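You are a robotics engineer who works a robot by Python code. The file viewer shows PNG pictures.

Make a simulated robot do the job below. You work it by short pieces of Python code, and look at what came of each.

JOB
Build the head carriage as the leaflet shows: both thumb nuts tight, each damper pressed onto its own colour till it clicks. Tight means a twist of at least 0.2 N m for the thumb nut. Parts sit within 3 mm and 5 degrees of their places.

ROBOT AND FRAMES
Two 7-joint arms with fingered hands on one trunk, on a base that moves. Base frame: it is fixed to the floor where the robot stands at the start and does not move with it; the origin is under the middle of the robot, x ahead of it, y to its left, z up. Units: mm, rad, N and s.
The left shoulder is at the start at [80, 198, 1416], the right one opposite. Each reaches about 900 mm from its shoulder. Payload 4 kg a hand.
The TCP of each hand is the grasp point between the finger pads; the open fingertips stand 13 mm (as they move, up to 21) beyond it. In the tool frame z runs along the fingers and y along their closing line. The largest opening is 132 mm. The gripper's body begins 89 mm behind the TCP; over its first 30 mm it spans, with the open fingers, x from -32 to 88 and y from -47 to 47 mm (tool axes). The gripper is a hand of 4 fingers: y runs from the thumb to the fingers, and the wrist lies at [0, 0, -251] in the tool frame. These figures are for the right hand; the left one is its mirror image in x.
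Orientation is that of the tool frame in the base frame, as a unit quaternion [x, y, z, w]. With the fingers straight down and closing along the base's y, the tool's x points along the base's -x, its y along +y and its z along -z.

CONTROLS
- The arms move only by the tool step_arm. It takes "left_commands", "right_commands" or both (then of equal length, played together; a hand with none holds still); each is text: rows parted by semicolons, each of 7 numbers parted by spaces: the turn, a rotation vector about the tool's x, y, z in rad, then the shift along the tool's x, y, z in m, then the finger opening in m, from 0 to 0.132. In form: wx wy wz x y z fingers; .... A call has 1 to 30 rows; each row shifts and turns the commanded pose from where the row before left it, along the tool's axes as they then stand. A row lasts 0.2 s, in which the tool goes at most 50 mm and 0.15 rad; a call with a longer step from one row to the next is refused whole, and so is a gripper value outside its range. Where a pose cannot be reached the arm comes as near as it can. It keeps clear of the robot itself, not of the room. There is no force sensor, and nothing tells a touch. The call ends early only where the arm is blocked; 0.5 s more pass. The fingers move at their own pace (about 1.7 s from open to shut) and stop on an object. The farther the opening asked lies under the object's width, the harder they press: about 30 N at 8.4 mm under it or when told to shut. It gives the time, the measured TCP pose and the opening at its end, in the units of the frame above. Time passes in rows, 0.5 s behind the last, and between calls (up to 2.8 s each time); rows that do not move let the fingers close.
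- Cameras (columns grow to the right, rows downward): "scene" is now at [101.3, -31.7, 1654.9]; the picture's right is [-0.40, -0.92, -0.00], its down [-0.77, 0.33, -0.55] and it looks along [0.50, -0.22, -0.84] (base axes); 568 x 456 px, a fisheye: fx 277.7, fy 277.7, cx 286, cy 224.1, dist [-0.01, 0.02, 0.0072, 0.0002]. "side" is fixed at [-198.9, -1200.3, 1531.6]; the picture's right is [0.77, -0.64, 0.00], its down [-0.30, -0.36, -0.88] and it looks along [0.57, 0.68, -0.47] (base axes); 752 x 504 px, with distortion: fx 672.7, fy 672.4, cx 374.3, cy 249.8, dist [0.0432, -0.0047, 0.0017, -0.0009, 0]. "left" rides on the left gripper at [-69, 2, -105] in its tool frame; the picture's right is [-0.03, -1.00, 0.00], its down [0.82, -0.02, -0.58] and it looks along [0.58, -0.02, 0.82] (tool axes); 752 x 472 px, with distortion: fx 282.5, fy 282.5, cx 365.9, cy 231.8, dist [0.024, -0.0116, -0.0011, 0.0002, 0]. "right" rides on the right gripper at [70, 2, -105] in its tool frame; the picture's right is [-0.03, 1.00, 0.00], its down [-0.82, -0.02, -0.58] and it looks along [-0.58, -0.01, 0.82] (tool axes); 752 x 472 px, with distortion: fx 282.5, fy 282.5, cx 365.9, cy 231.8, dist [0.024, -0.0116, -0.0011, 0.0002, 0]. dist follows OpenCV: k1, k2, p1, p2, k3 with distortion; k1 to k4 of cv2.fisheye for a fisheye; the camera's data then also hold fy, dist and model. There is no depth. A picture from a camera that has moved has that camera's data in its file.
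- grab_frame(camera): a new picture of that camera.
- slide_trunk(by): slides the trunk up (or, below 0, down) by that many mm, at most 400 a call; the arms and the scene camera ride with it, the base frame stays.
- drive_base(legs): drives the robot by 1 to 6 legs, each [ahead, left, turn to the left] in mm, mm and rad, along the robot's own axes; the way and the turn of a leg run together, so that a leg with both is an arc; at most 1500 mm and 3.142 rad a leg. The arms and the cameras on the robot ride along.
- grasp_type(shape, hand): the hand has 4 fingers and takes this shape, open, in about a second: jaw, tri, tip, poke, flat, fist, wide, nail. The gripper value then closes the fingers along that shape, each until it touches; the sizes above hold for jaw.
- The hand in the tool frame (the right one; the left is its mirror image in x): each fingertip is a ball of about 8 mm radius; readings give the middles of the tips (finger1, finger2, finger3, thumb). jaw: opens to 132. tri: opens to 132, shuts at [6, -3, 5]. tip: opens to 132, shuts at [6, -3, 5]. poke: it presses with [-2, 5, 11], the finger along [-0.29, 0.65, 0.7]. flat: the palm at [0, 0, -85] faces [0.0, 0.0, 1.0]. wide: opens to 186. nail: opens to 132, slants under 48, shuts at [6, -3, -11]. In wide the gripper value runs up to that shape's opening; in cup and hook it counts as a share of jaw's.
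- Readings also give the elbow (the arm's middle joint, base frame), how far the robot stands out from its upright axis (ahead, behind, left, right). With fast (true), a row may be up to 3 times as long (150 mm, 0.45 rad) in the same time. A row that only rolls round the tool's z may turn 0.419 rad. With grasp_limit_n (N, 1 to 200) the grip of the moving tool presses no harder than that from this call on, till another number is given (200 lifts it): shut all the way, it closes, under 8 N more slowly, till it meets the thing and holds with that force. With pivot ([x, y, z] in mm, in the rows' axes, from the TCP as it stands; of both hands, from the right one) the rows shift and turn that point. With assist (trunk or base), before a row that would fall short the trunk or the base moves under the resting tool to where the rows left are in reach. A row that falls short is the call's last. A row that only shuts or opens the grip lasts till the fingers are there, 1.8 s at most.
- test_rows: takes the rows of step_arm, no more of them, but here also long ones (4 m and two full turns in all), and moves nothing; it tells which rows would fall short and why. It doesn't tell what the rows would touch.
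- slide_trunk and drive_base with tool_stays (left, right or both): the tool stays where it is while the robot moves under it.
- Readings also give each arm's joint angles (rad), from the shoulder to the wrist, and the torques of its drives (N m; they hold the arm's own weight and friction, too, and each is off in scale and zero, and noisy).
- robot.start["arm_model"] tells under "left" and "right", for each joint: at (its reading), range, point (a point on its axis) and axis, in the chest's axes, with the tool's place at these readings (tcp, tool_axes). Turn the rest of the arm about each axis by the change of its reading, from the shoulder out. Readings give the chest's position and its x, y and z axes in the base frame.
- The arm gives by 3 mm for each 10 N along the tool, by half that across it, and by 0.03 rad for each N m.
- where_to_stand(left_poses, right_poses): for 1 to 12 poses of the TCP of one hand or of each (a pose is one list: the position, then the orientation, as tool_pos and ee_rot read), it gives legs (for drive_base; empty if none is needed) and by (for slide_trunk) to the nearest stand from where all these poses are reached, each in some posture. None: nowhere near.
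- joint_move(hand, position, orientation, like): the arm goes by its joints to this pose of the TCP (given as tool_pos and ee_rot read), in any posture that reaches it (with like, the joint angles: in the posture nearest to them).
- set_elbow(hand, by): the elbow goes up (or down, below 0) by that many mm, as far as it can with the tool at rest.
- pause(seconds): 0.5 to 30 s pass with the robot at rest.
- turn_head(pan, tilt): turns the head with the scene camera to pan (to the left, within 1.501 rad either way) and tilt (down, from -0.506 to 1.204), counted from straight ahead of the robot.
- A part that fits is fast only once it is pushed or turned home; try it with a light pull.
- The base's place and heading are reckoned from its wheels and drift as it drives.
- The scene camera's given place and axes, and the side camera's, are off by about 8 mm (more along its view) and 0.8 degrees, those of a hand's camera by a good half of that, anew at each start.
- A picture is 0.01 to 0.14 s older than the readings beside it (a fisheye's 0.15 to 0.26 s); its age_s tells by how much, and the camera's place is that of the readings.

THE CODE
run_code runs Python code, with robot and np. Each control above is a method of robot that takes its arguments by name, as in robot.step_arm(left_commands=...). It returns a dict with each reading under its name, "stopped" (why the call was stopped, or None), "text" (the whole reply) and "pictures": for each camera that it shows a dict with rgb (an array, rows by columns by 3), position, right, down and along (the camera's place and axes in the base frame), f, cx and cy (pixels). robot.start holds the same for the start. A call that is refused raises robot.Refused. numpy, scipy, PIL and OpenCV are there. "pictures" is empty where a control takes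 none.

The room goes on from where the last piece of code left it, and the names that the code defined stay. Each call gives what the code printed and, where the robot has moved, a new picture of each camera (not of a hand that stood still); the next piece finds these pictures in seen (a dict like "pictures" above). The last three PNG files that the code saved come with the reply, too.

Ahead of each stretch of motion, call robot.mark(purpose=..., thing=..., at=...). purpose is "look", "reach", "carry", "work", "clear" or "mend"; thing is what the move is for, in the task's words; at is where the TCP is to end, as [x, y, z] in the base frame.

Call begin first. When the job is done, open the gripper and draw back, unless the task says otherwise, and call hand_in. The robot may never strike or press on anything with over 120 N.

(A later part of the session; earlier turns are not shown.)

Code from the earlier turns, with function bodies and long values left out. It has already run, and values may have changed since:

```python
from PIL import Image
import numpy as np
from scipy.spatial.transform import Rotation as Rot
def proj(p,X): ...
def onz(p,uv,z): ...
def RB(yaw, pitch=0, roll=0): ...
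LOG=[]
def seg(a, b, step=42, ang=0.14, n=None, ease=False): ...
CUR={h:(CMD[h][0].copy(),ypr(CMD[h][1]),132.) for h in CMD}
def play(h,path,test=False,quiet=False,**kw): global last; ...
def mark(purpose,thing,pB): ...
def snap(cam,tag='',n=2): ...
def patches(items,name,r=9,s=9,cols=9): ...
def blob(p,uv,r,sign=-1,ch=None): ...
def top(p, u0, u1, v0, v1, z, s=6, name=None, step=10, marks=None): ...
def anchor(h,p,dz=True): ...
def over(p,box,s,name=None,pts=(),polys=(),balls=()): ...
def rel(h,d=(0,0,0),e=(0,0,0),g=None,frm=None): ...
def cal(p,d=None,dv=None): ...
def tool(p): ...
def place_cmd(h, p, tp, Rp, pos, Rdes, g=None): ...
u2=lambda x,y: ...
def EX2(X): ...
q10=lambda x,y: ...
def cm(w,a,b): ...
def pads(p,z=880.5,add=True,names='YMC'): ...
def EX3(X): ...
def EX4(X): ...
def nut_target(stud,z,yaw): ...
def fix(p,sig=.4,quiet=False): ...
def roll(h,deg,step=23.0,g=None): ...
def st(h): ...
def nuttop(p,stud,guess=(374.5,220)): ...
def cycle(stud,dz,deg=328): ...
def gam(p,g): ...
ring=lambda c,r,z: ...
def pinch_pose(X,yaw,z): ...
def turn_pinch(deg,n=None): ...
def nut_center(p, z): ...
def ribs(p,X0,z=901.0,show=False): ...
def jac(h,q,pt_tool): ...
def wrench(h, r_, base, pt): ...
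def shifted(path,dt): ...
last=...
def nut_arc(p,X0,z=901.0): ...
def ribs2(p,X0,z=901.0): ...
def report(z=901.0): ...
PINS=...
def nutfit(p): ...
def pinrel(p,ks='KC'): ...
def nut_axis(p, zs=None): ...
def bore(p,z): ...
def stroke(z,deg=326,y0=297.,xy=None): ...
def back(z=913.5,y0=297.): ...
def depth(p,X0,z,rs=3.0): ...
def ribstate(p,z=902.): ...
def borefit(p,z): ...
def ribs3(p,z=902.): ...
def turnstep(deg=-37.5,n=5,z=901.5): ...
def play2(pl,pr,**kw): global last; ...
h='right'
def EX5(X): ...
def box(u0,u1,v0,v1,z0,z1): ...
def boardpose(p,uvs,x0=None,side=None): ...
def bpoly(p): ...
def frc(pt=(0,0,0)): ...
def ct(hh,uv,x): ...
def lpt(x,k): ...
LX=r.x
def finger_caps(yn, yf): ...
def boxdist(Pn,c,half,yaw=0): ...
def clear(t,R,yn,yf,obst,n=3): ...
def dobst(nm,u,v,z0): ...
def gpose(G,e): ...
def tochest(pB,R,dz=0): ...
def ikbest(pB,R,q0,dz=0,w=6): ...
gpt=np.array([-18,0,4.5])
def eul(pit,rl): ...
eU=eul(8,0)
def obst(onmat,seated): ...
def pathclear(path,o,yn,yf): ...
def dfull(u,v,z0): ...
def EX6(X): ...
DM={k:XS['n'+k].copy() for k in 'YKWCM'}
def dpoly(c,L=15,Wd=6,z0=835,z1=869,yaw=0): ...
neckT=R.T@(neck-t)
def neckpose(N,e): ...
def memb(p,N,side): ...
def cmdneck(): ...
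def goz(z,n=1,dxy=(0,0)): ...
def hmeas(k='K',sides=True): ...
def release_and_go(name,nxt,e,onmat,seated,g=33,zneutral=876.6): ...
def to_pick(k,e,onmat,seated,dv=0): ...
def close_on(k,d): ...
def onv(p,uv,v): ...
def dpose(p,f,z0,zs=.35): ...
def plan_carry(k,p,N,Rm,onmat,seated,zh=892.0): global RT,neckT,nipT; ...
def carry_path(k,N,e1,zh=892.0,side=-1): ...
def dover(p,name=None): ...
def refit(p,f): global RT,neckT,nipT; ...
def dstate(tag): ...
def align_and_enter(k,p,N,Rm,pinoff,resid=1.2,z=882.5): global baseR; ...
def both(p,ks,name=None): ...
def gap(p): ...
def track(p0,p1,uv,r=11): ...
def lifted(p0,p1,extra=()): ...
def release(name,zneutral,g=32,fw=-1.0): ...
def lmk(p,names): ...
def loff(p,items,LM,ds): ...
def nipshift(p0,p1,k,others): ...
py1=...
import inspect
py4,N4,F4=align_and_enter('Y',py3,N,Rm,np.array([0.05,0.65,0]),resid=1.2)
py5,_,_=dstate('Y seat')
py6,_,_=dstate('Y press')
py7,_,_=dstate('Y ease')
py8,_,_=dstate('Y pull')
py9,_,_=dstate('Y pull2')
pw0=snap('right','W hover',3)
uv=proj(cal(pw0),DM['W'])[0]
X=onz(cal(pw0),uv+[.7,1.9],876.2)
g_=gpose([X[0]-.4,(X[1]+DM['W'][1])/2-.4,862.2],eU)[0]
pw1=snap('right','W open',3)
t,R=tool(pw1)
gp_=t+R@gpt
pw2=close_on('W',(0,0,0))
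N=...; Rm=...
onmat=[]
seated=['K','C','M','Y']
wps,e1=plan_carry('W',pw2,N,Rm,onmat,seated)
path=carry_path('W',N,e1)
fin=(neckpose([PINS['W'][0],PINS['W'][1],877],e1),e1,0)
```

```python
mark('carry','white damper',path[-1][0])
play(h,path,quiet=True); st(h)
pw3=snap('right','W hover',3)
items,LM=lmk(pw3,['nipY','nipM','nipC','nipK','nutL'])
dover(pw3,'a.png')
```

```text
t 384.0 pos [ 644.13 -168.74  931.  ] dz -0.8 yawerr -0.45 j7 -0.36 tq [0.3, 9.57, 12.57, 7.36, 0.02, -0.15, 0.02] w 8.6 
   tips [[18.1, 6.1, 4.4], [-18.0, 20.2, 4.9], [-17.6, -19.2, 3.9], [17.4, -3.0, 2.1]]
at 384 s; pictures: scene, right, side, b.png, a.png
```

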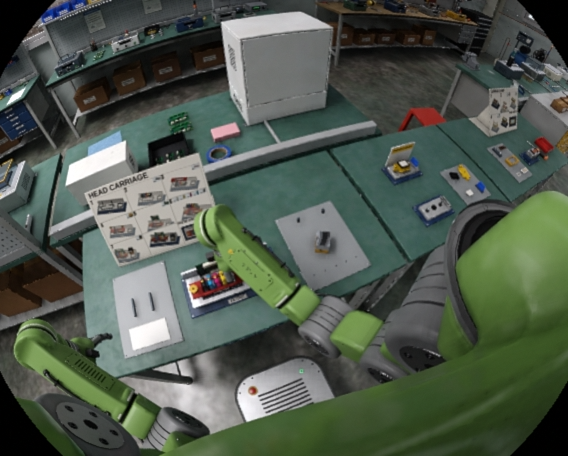

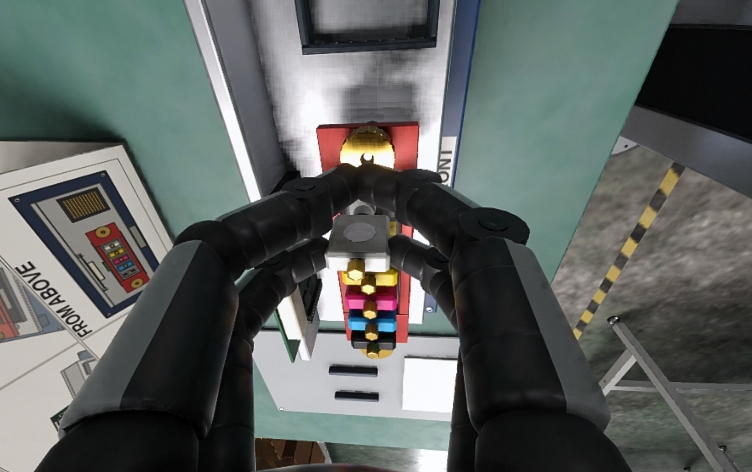

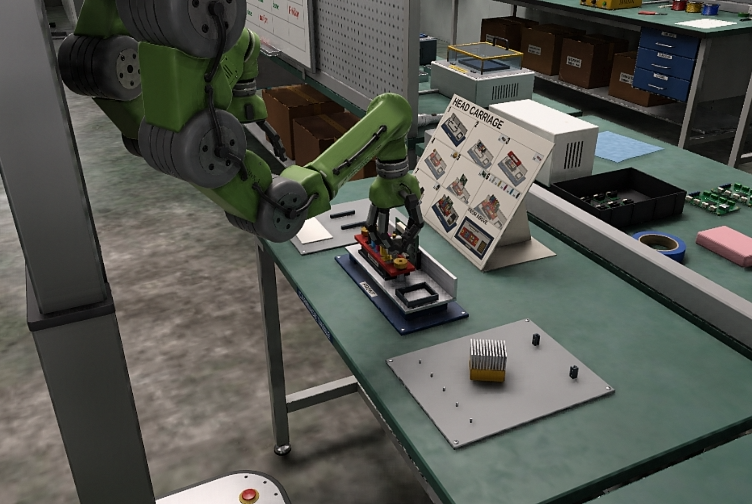

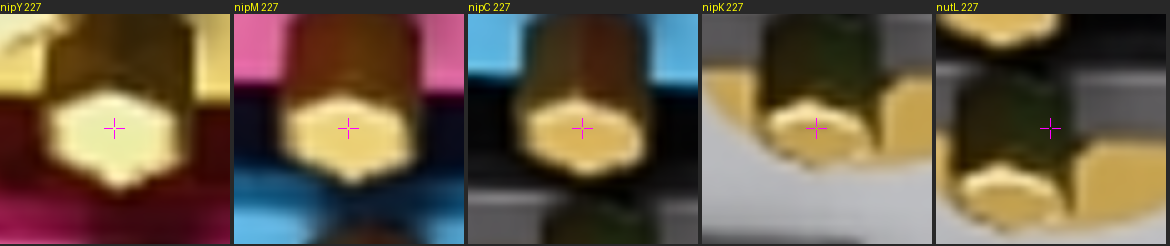

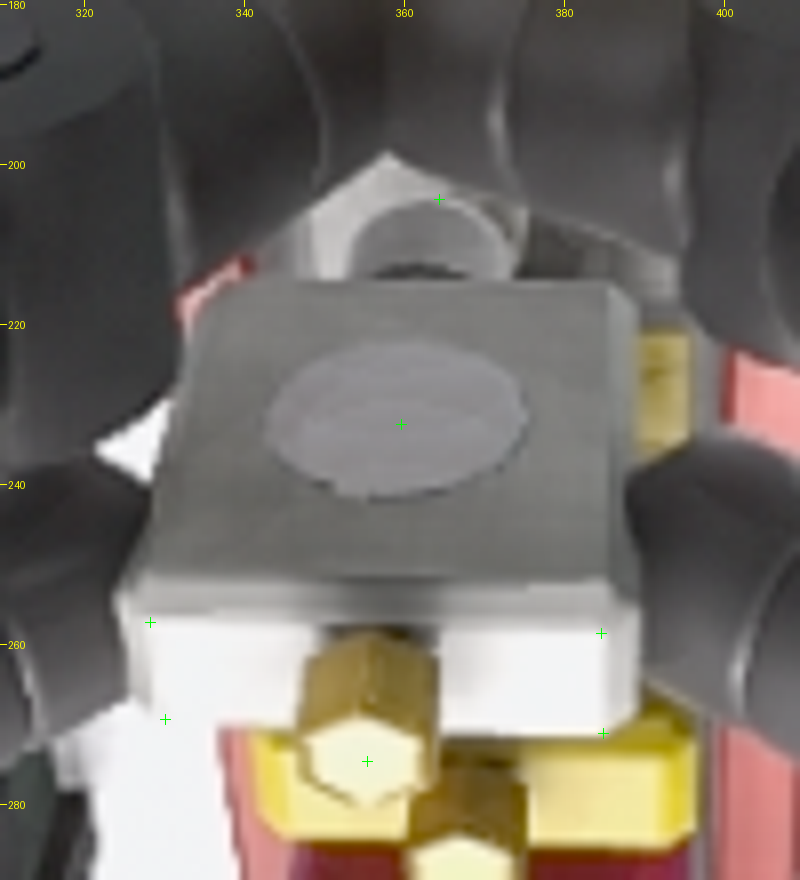

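```python
N,Rm=refit(pw3,{'nip':(355.2,274.8),'mem':(359.0,231.9),'neck':(363.2,204.5),'ln':(328.3,257),'rn':(385,258),'rf':(385,271.4),'lf':(329.9,269.8)})
po_=loff(pw3,items,LM,[(0,1.0),(0,.9),(.2,.8),(.3,.7),None]); print(po_)
it2,LM2=lmk(pw3,['nutR'])
```

```text
damper [ 645.5  -149.56  891.78   -0.87   -0.81   -0.03] +- [0.2 0.3 0.3 0.5 0.3 0.3] rms 0.83
landmark offsets [[0.03, 0.74, 0.0], [0.03, 0.77, 0.0], [-0.09, 0.78, 0.0], [-0.16, 0.77, 0.0]]
[-0.05  0.76  0.  ]
at 384 s; pictures: b.png
```

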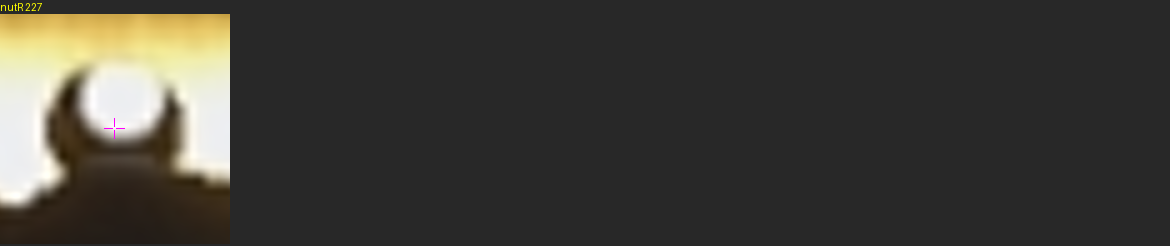

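```python
baseR=np.array(last['right_joint torques'])
Rdes=Rot.from_euler('y',-1.0,degrees=True).as_matrix(); tg=np.array(PINS['W'])+[0,.45,0]
a=place_cmd(h,pw3,N,Rm,[tg[0],tg[1],889.7],Rdes); print(a)
mark('carry','white damper',a[0]+[0,0,-7])
play(h,seg(CUR[h],a,n=2),quiet=True)
pw4,N4,F4=dstate('W above')
items,LM=lmk(pw4,['nutR','nipY','nipM','nipC','nipK'])
dover(pw4,'a.png')
```

```text
(array([ 637.58, -164.38,  929.7 ]), array([89.64,  4.69, -0.35]), 0)
W above t 385.1 neck [ 640.9 -147.6  890.3] cmd [ 638.3 -145.7  890.2] F [ 0.4  0.4 -0.2] mem shift px [  1.8 -20.4] tips [[-18.0, 20.2, 4.9], [-17.6, -19.2, 3.9]]
at 385 s; pictures: scene, right, side, b.png, a.png
```

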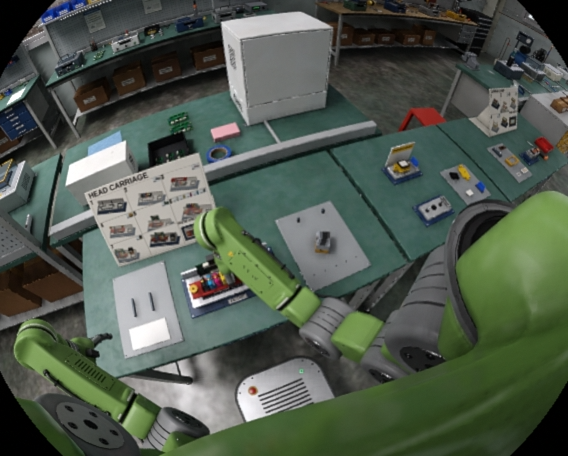

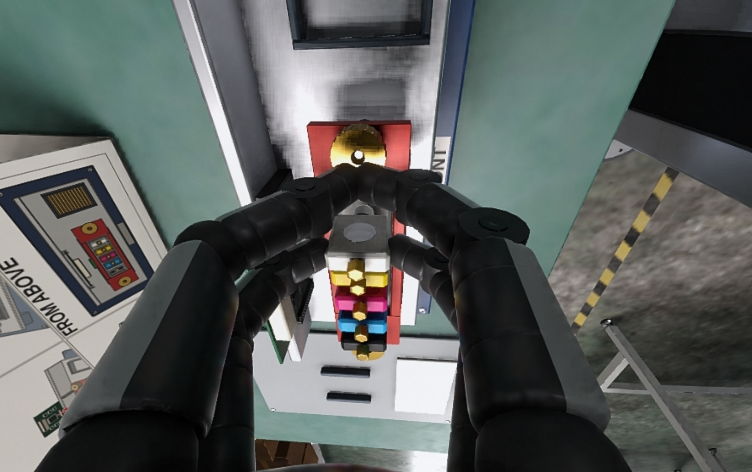

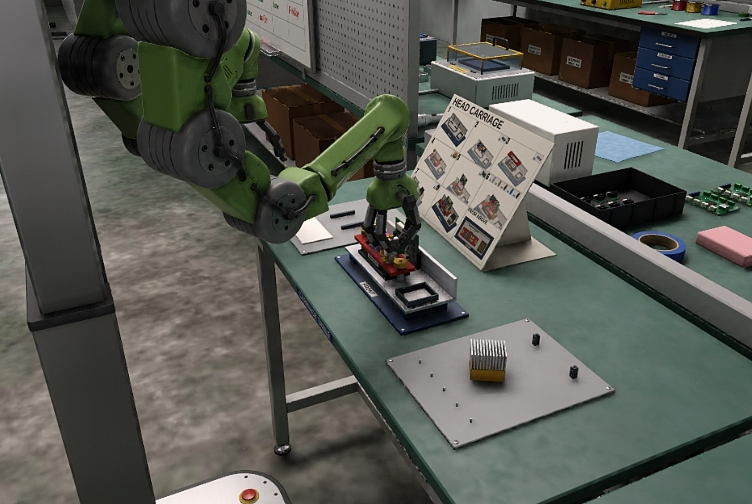

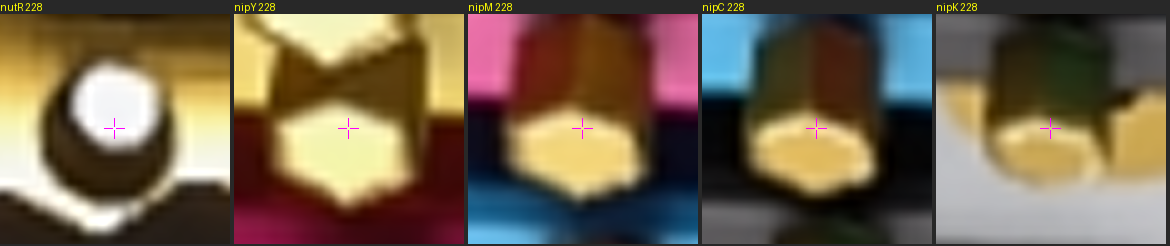

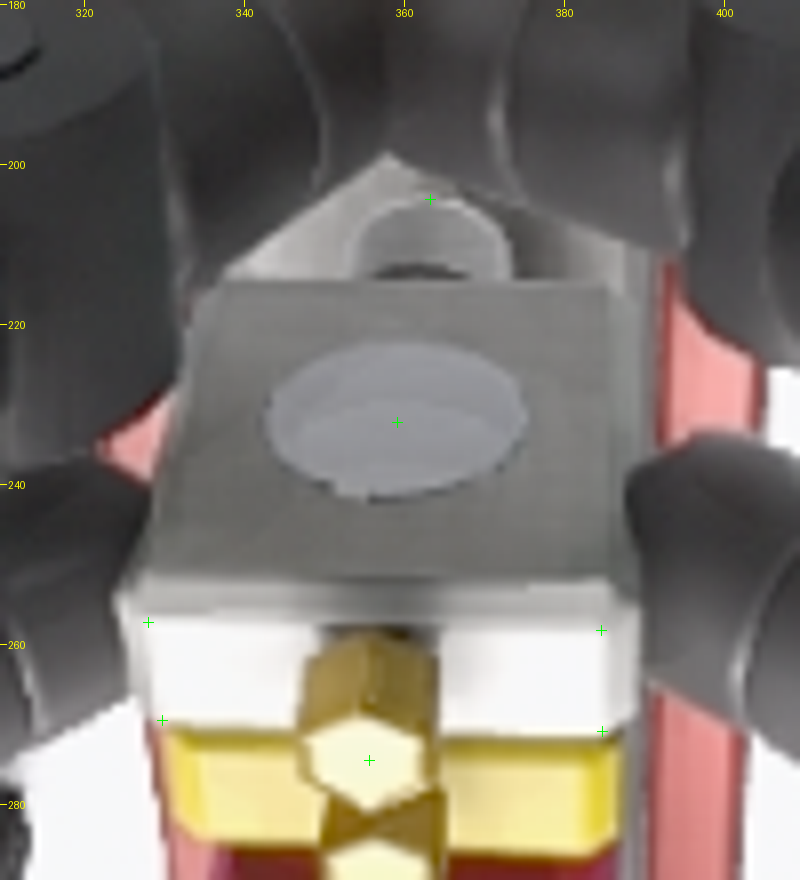

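```python
play(h,seg(CUR[h],rel(h,(.7,.4,-7.8)),n=3),quiet=True)
pw5,N5,F5=dstate('W on')
dover(pw5,'a.png')
```

```text
W on t 388.1 neck [ 641.5 -146.2  881.7] cmd [ 639.  -145.3  882.4] F [0.3 0.4 0.6] mem shift px [  4.2 -23.7] tips [[-18.0, 20.2, 4.9], [-17.6, -19.2, 3.9]]
at 388 s; pictures: scene, right, side, a.png
```

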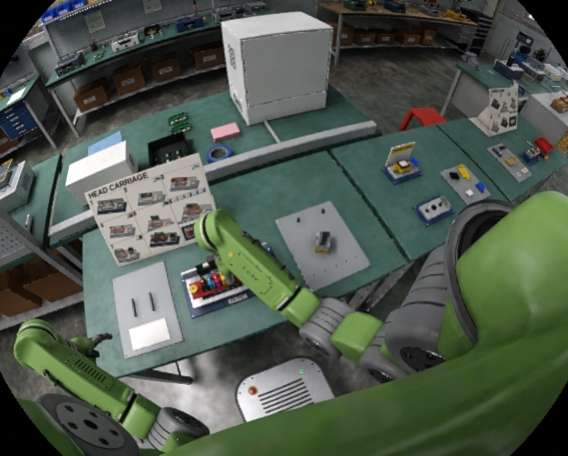

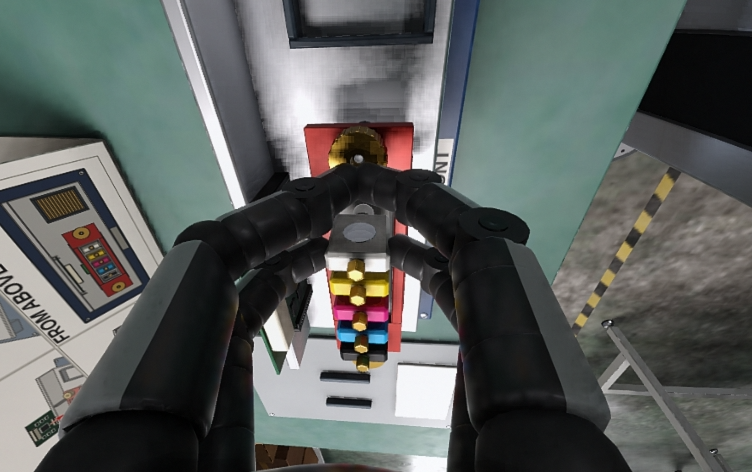

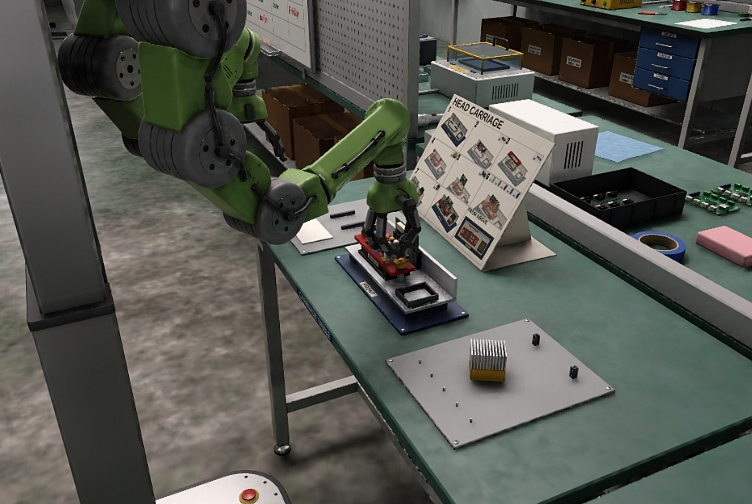

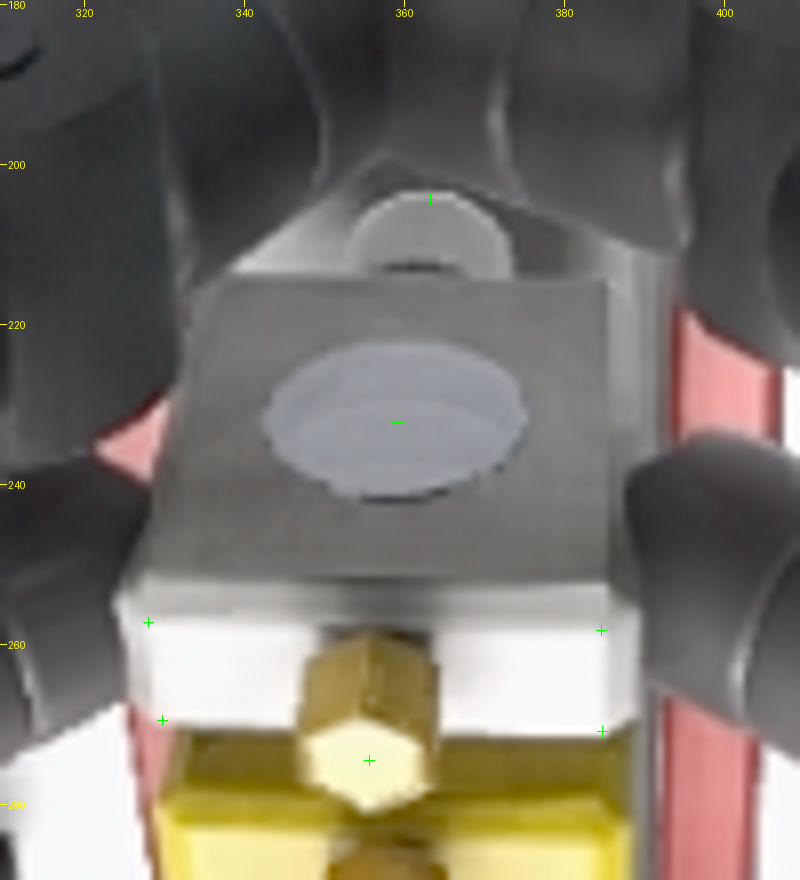

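```python
mark('work','white damper',CUR[h][0]+[0,0,-13])
goz(876.3,n=2,dxy=(0,-.7)); pw6,_,_=dstate('W seat')
goz(867.5,n=2); pw7,_,_=dstate('W press')
dover(pw7,'a.png')
```

```text
W seat t 389.0 neck [ 641.  -146.8  878.7] cmd [ 639.  -146.   876.3] F [ 2.4  1.1 -7.5] mem shift px [  2.7 -21.1] tips [[-18.0, 20.2, 4.9], [-17.6, -19.2, 3.9]]
W press t 390.2 neck [ 642.5 -146.3  877.3] cmd [ 639.  -146.   867.5] F [  3.4   2.4 -23.3] mem shift px [  8.2 -19.4] tips [[-18.0, 20.2, 4.9], [-18.3, -19.3, 2.6]]
at 390 s; pictures: scene, right, side, a.png
```

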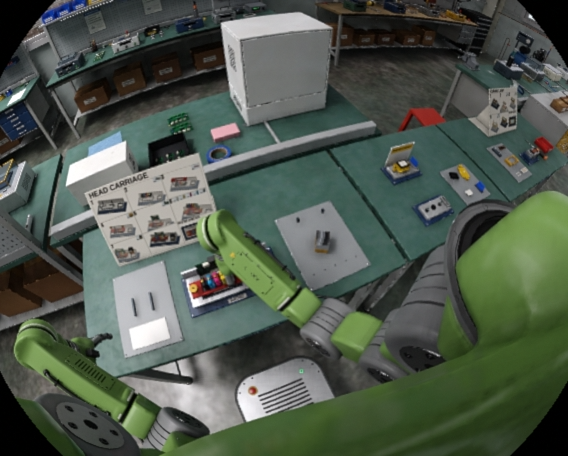

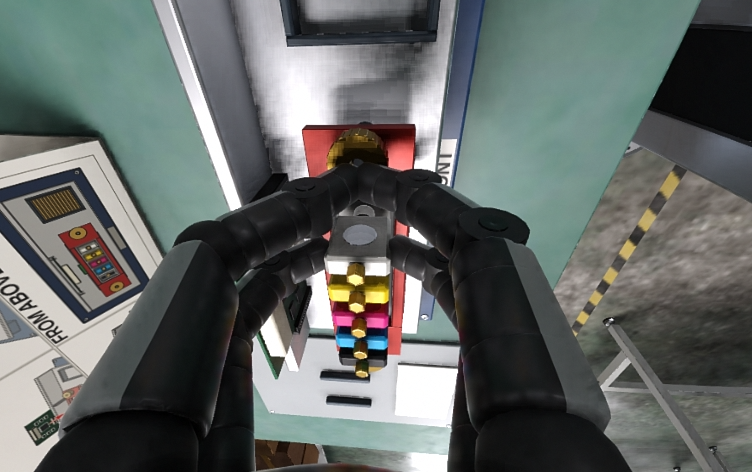

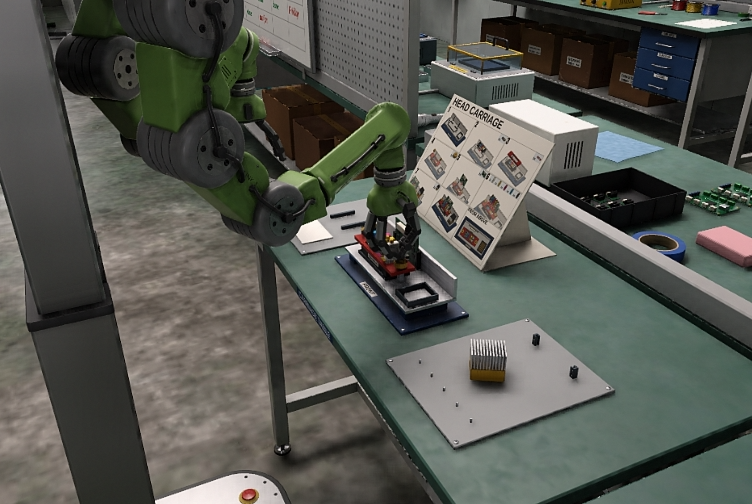

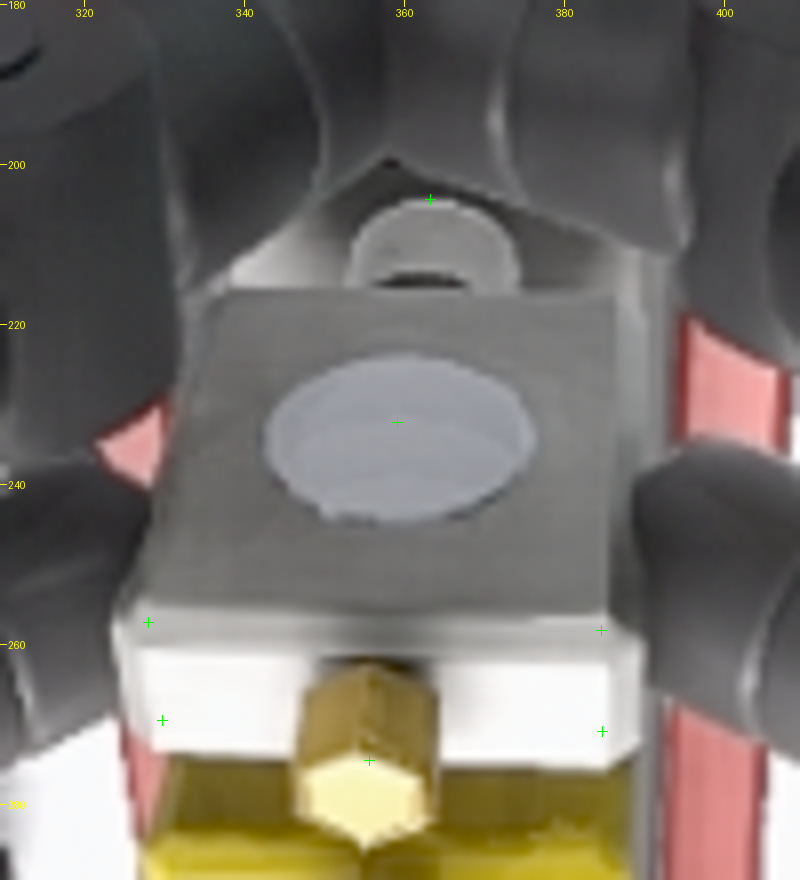

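```python
goz(877.6,n=2); pw8,_,_=dstate('W ease')
```

```text
W ease t 393.0 neck [ 641.5 -146.6  878.5] cmd [ 639.  -146.   877.6] F [ 2.4  1.  -5.6] mem shift px [  4.2 -21.4] tips [[-18.0, 20.2, 4.9], [-18.2, -19.1, 3.8]]
at 393 s; pictures: scene, side
```

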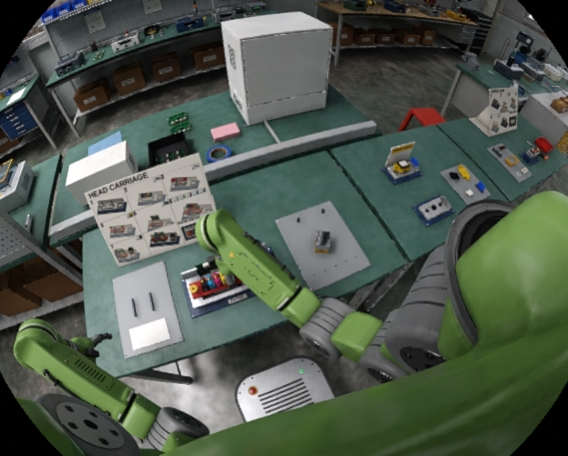

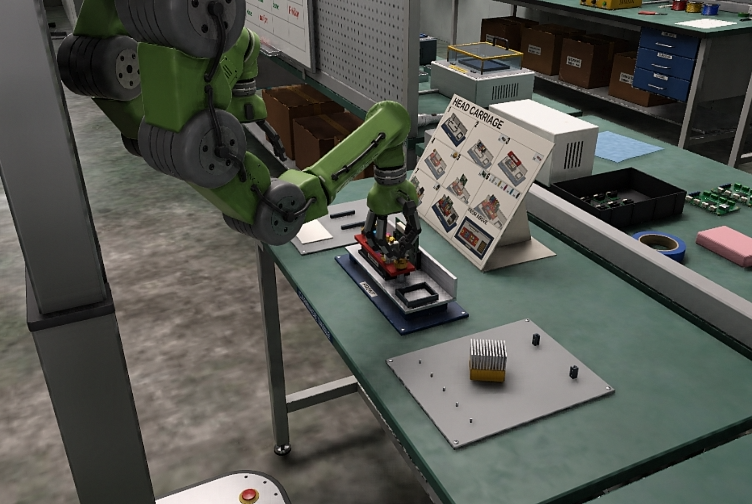

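```python
goz(880.6); pw9,_,_=dstate('W pull')
nipshift(pw8,pw9,'W',['Y','M','C','K'])
```

```text
W pull t 396.0 neck [ 642.2 -147.1  878.4] cmd [ 639.  -146.   880.6] F [-0.6  0.5  1.4] mem shift px [  8.  -22.5] tips [[-18.0, 20.2, 4.9], [-18.2, -19.1, 3.8]]
  apparent v shifts {'W': np.float64(-0.98), 'Y': np.float64(0.04), 'M': np.float64(0.09), 'C': np.float64(0.23), 'K': np.float64(0.53)} rise of W -1.25
at 396 s; pictures: scene, side
```

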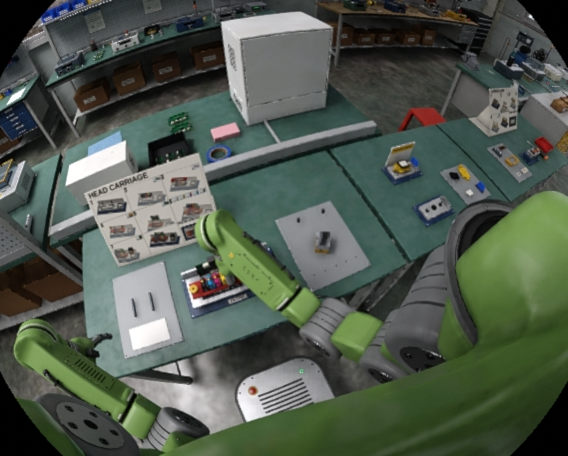

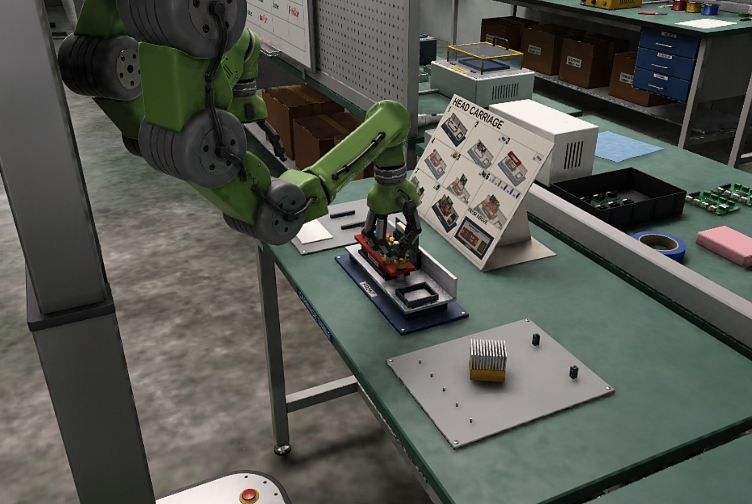

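```python
ims=[np.array(Image.fromarray(gam(p,.7)['rgb'][190:390,315:405]).resize((360,800),Image.BICUBIC)) for p in (pw6,pw7,pw8,pw9)]
Image.fromarray(np.hstack(ims)).save('a.png')
for a_,b_ in [(pw5,pw6),(pw6,pw7),(pw7,pw8),(pw8,pw9)]: nipshift(a_,b_,'W',['Y','M','C'])
for p in (pw5,pw6,pw7,pw8,pw9):
    c=cal(p); o=[]
    for j in 'WYMCK':
        uv=proj(c,[641.55,PINS[j][1],929.5])[0]
        o.append(uv.round(1).tolist())
    print(p['tag'],o)
```

```text
apparent v shifts {'W': np.float64(0.79), 'Y': np.float64(3.22), 'M': np.float64(3.75), 'C': np.float64(4.15)} rise of W -3.23
  apparent v shifts {'W': np.float64(1.7), 'Y': np.float64(1.82), 'M': np.float64(1.78), 'C': np.float64(1.73)} rise of W -0.08
  apparent v shifts {'W': np.float64(-1.49), 'Y': np.float64(-1.37), 'M': np.float64(-1.34), 'C': np.float64(-1.31)} rise of W -0.15
  apparent v shifts {'W': np.float64(-0.98), 'Y': np.float64(0.04), 'M': np.float64(0.09), 'C': np.float64(0.23)} rise of W -1.15
W on [[354.9, 266.4], [357.2, 297.3], [359.2, 323.5], [360.9, 346.0], [362.4, 365.6]]
W seat [[352.8, 272.4], [355.3, 303.1], [357.5, 329.0], [359.3, 351.2], [360.9, 370.5]]
W press [[355.2, 274.9], [357.5, 305.3], [359.4, 330.9], [361.1, 352.7], [362.5, 371.6]]
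W ease [[353.8, 272.6], [356.2, 303.3], [358.2, 329.2], [360.0, 351.5], [361.5, 370.7]]
W pull [[355.9, 273.2], [358.2, 304.0], [360.2, 330.1], [361.9, 352.4], [363.3, 371.8]]
at 396 s; pictures: a.png
```

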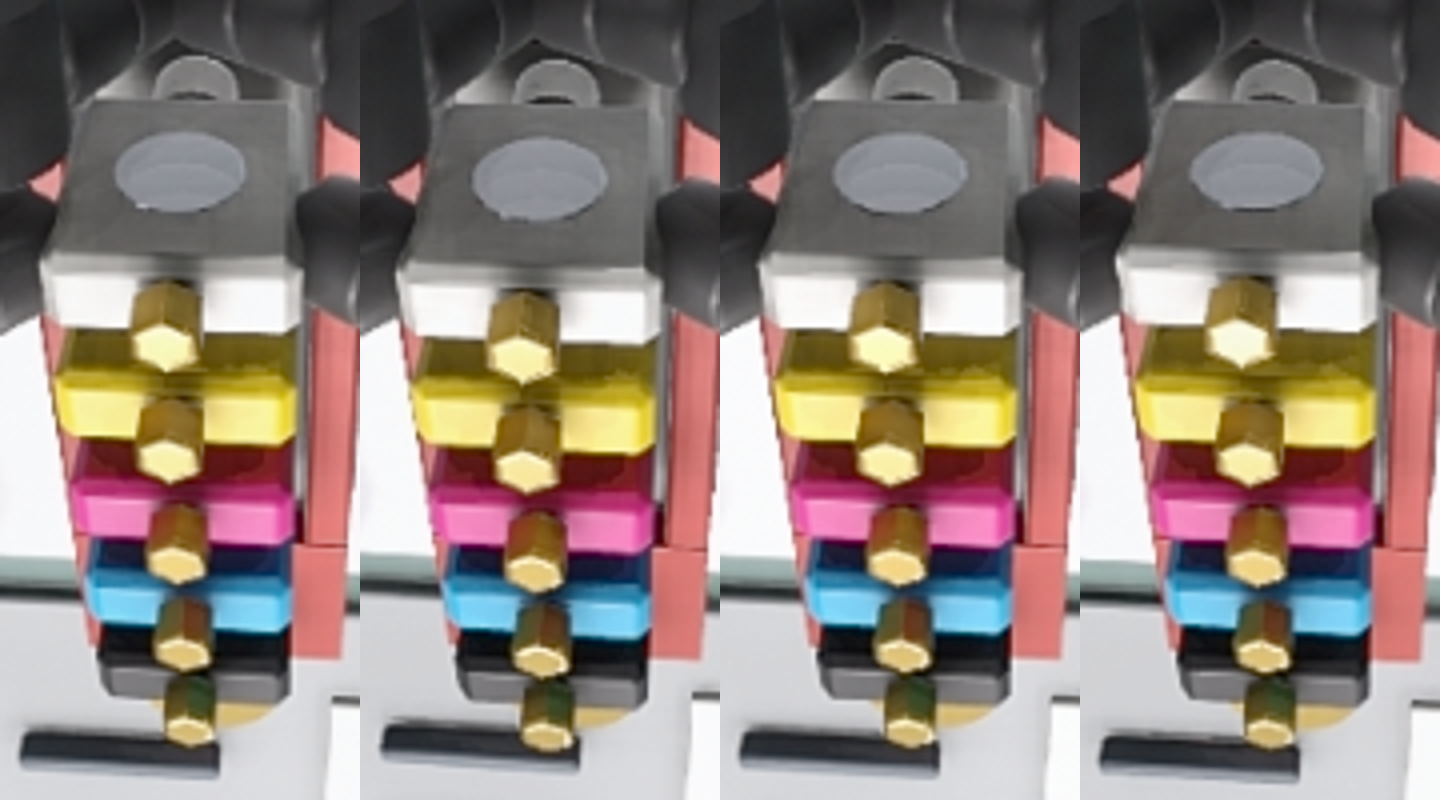

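```python
for a_,b_ in [(py4,py5),(py5,py6),(py6,py7),(py7,py8),(py8,py9)]: print(a_['tag'],b_['tag']); nipshift(a_,b_,'Y',['M','C'])
def nipz(p,ks):
    c=cal(p); out={}
    for j in ks:
        uv=proj(c,[641.55,PINS[j][1],929.5])[0]+[0,2.5]
        g=p['rgb'].astype(float); q=dict(p)
        ub=np.array(blob(p,tuple(uv),6,sign=1,ch=[.5,1,-.3])); X=onz(c,ub,930); out[j]=(X-[641.55,PINS[j][1],930])[:2].round(2).tolist()
    print(p['tag'],out)
it=[]
for p,ks in [(py5,'YM'),(py6,'YM'),(py7,'YM'),(py9,'YM'),(pw6,'WY'),(pw7,'WY'),(pw8,'WY'),(pw9,'WY')]:
    for j in ks: it.append((j+' '+p['tag'],p,tuple(proj(cal(p),[641.55,PINS[j][1],930])[0])))
patches(it,'b.png',r=11,s=9,cols=8)
```

```text
Y on Y seat
  apparent v shifts {'Y': np.float64(0.46), 'M': np.float64(4.55), 'C': np.float64(5.24)} rise of Y -4.95
Y seat Y press
  apparent v shifts {'Y': np.float64(1.27), 'M': np.float64(1.32), 'C': np.float64(1.24)} rise of Y -0.01
Y press Y ease
  apparent v shifts {'Y': np.float64(-0.97), 'M': np.float64(-0.91), 'C': np.float64(-0.8)} rise of Y -0.11
Y ease Y pull
  apparent v shifts {'Y': np.float64(-0.39), 'M': np.float64(-0.32), 'C': np.float64(-0.3)} rise of Y -0.09
Y pull Y pull2
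  apparent v shifts {'Y': np.float64(-0.06), 'M': np.float64(-0.02), 'C': np.float64(-0.01)} rise of Y -0.05
at 396 s; pictures: b.png
```

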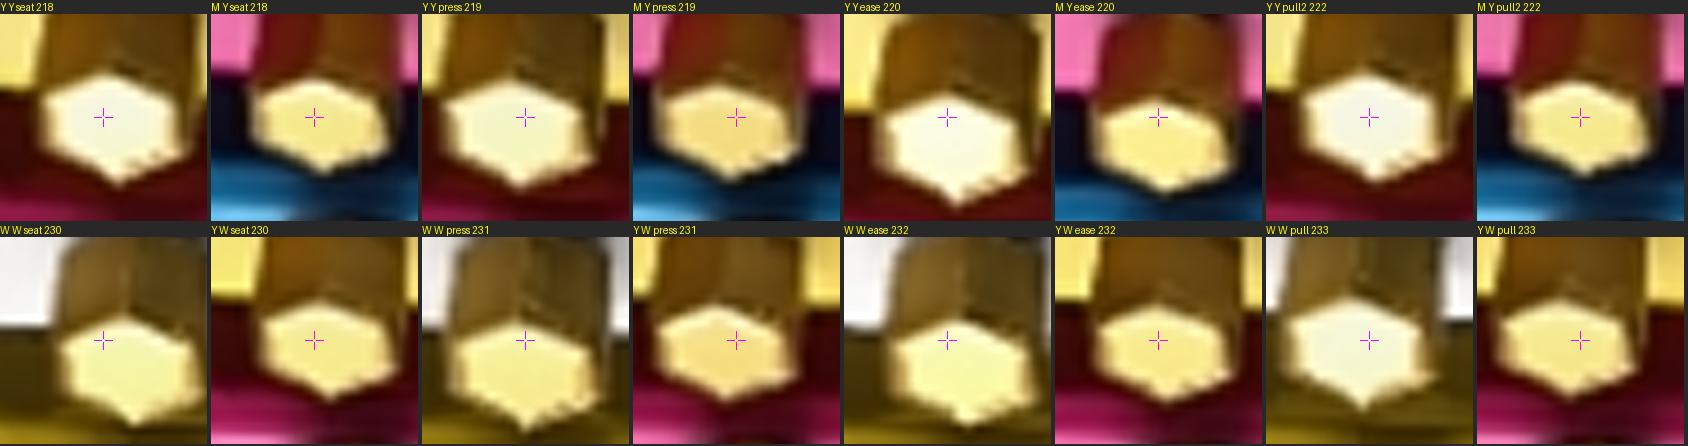

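```python
goz(882.1); pw10,_,_=dstate('W pull2')
nipshift(pw9,pw10,'W',['Y','M','C'])
```

```text
W pull2 t 398.6 neck [ 642.1 -147.3  878.7] cmd [ 639.  -146.   882.1] F [-2.5 -0.7  5.2] mem shift px [  7.  -25.1] tips [[-18.0, 20.2, 4.9], [-18.2, -19.1, 3.8]]
  apparent v shifts {'W': np.float64(-0.23), 'Y': np.float64(-0.14), 'M': np.float64(-0.13), 'C': np.float64(-0.15)} rise of W -0.09
at 399 s; pictures: scene, side
```

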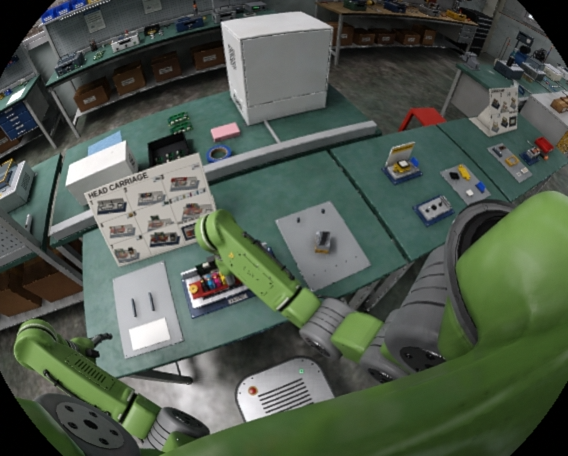

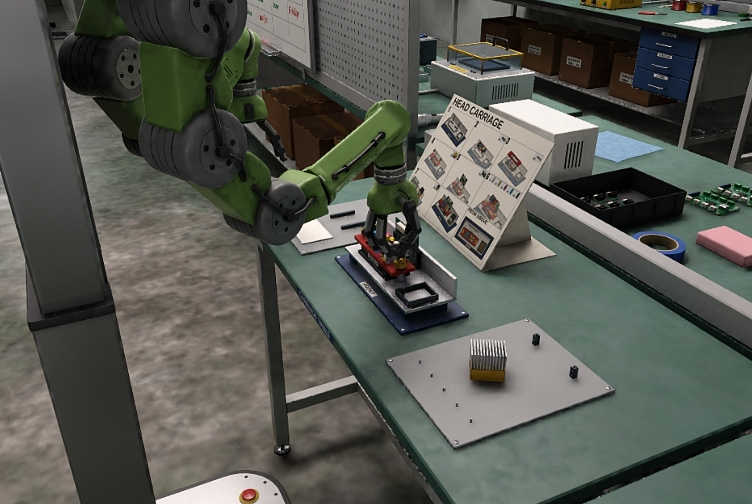

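```python
pwr=release('white damper',879.8)
over(gam(pwr,.7),(300,130,430,370),4,'a.png')
print(LX)
```

```text
open tips [[18.0, 24.1, 4.9], [-18.1, 24.1, 4.8], [-17.9, -25.0, 5.4], [17.9, -23.3, 5.2]] 32.5
anchor shift [ 2.   -0.41 -1.64] [-0.55 -0.46 -0.3 ]
[ 656.61 -469.39  -30.64   55.31   43.73  877.85   54.84   42.43  849.28  827.53]
at 401 s; pictures: scene, right, side, a.png
```

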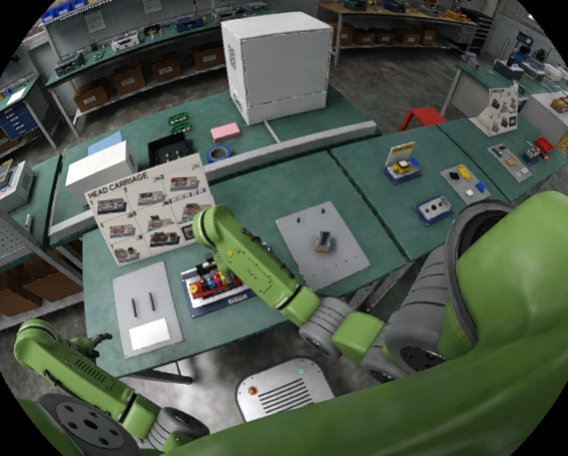

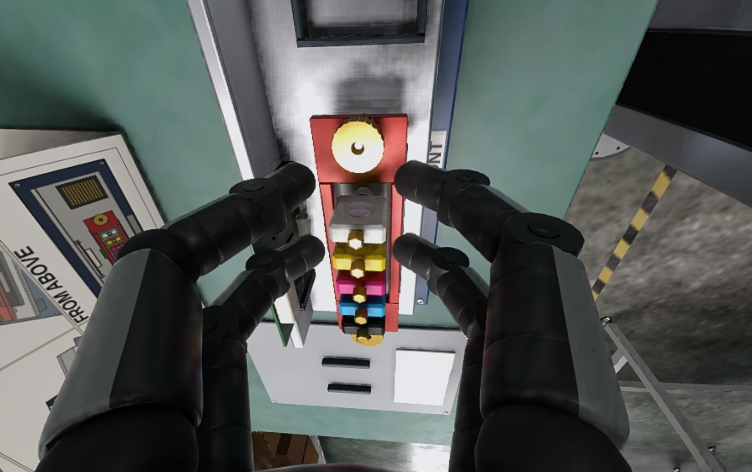

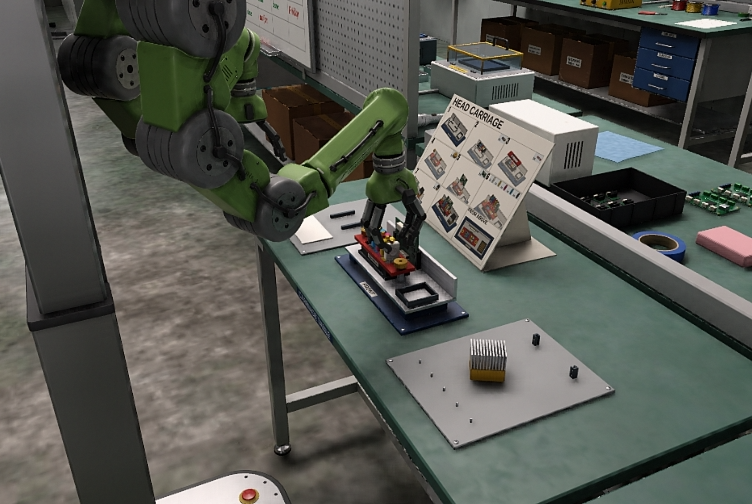

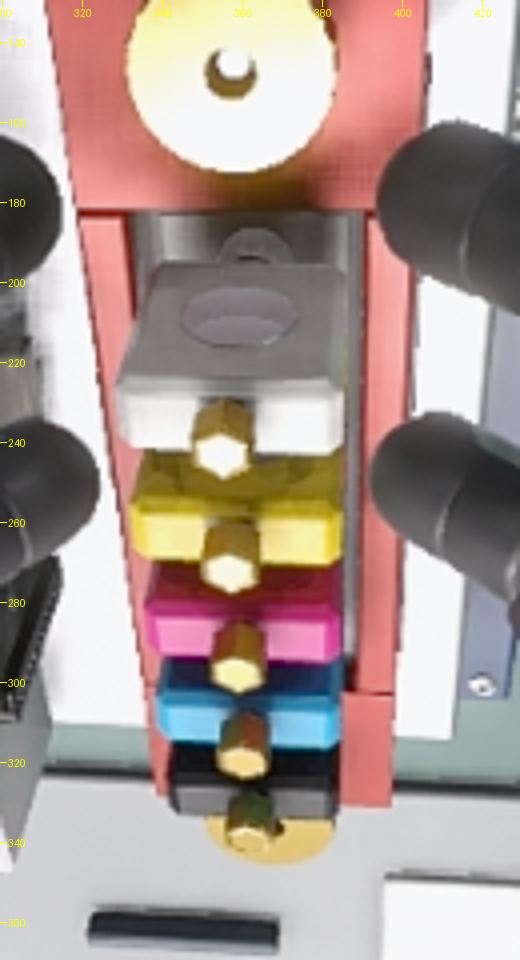

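```python
print([(p['id'],p['cam'],p['tag']) for p in LOG if p['id']<60])
over(gam(py1,.8),(0,0,290,220),4,'a.png')
over(gam(pw7,.8),(0,130,200,450),4,'b.png')
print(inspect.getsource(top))
```

```text
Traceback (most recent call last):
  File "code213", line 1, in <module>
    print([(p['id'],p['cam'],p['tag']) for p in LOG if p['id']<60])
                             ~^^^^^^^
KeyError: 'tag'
at 401 s; pictures: none, as the robot has not moved
```

```python
print([(i,p.get('cam'),p.get('tag')) for i,p in enumerate(LOG[:70])])
over(gam(py1,.8),(0,0,290,220),4,'a.png')
over(gam(pw7,.8),(0,130,200,450),4,'b.png')
```

```text
[(0, 'left', 'mid'), (1, 'scene', 'mid'), (2, 'right', 'rest'), (3, 'left', 'leaflet'), (4, 'left', 'w1'), (5, 'scene', 'w1'), (6, 'left', 'w2'), (7, 'scene', 'w2'), (8, 'left', None), (9, 'left', 'overhead'), (10, 'left', 'gripHead'), (11, 'left', 'headOver'), (12, 'left', 'headIn'), (13, 'side', ''), (14, 'left', 'overClamp'), (15, 'left', 'gripClamp'), (16, 'left', 'regrip'), (17, 'left', 'regripped'), (18, 'left', 'lifted'), (19, 'left', 'onbars'), (20, 'left', 'flat'), (21, 'side', ''), (22, 'scene', ''), (23, 'left', 'rest'), (24, 'left', 'aligned'), (25, 'left', 'grip3'), (26, 'left', 'clampOver'), (27, 'left', 'clampNear'), (28, 'side', ''), (29, 'left', 'clampMid'), (30, 'left', 'clampDown'), (31, 'side', ''), (32, 'left', 'tri'), (33, 'left', 'tri40'), (34, 'left', 'nutgrip'), (35, 'left', 'nutup'), (36, 'left', 'nutOver'), (37, 'side', ''), (38, 'left', 'nutNear'), (39, 'side', ''), (40, 'left', 'nutOn'), (41, 'left', 'nutOn2'), (42, 'left', 'turn'), (43, 'left', 'turn'), (44, 'left', 'back'), (45, 'left', 'stroke2'), (46, 'left', 'stroke'), (47, 'left', 'stroke'), (48, 'left', 'stroke'), (49, 'left', 'back'), (50, 'side', ''), (51, 'left',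 'stroke6'), (52, 'left', 'blocked'), (53, 'side', ''), (54, 'right', 'blocked'), (55, 'left', 'blocked'), (56, 'side', ''), (57, 'left', 'up'), (58, 'left', 'pinchHover'), (59, 'left', 'pinch'), (60, 'left', 'pinch7'), (61, 'left', 'pinchturn'), (62, 'left', 'pinchturn'), (63, 'left', 'pinchturn'), (64, 'left', 'pinchturn'), (65, 'left', 'pinchturn'), (66, 'left', 'open'), (67, 'left', 'pinchfull'), (68, 'left', 'pinchturn'), (69, 'left', 'pinchturn')]
at 401 s; pictures: a.png, b.png
```

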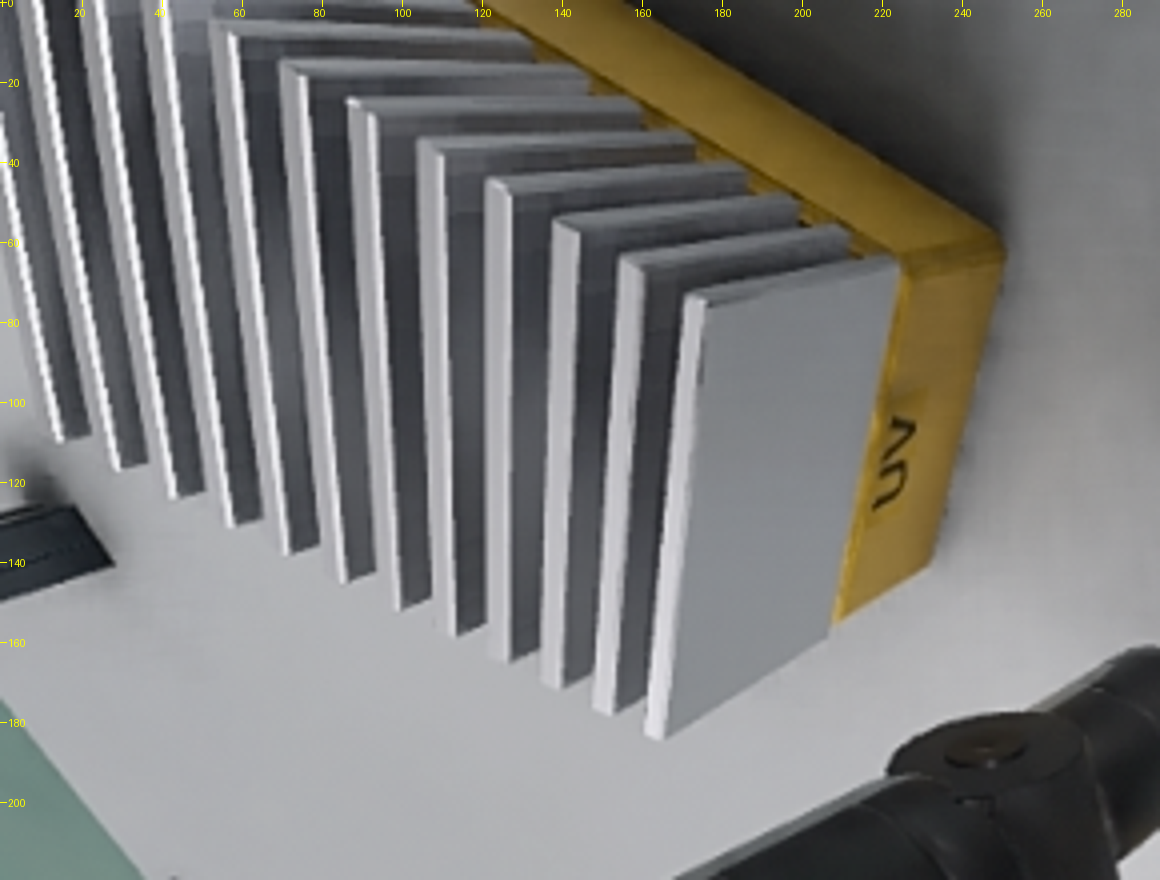

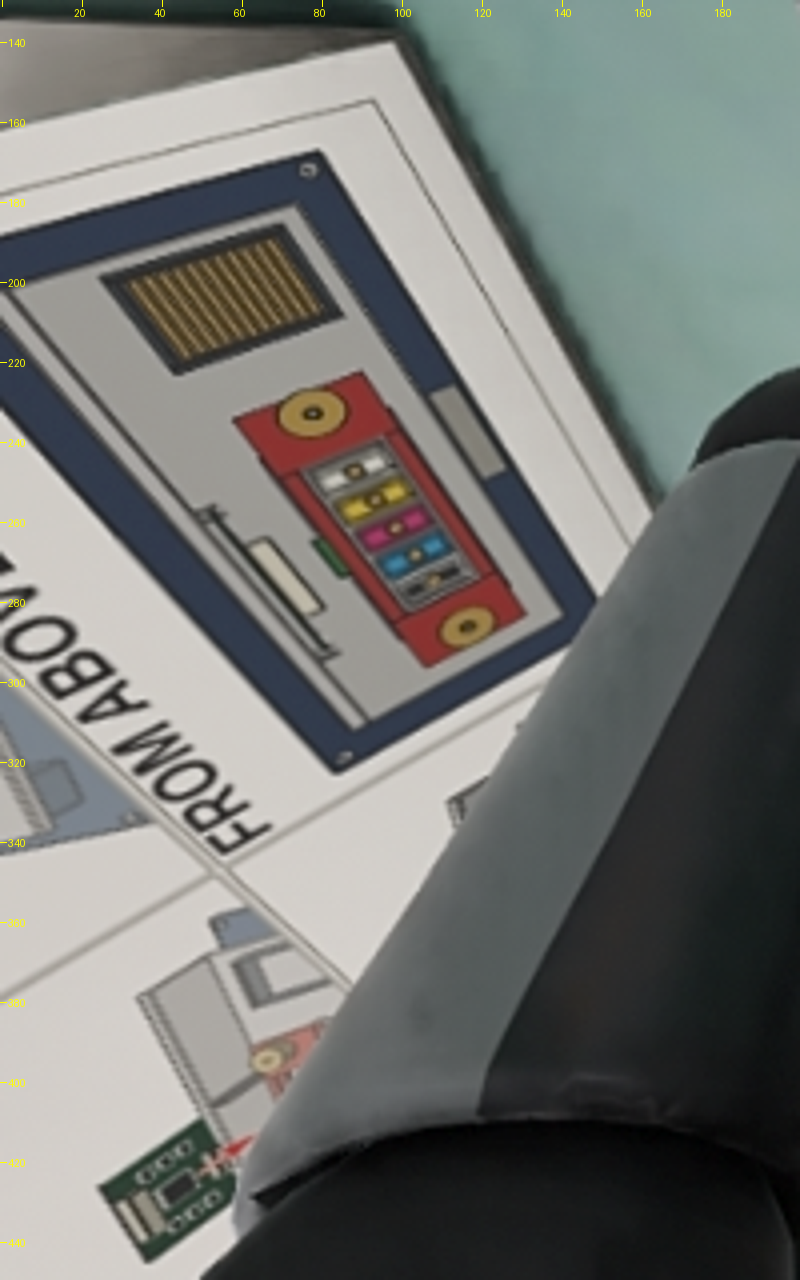

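```python
p=LOG[3]; Image.fromarray(p['rgb']).resize((1504,944),Image.BICUBIC).save('a.png')
Image.fromarray(LOG[4]['rgb']).resize((1504,944),Image.BICUBIC).save('b.png')
```

```text
at 401 s; pictures: a.png, b.png
```

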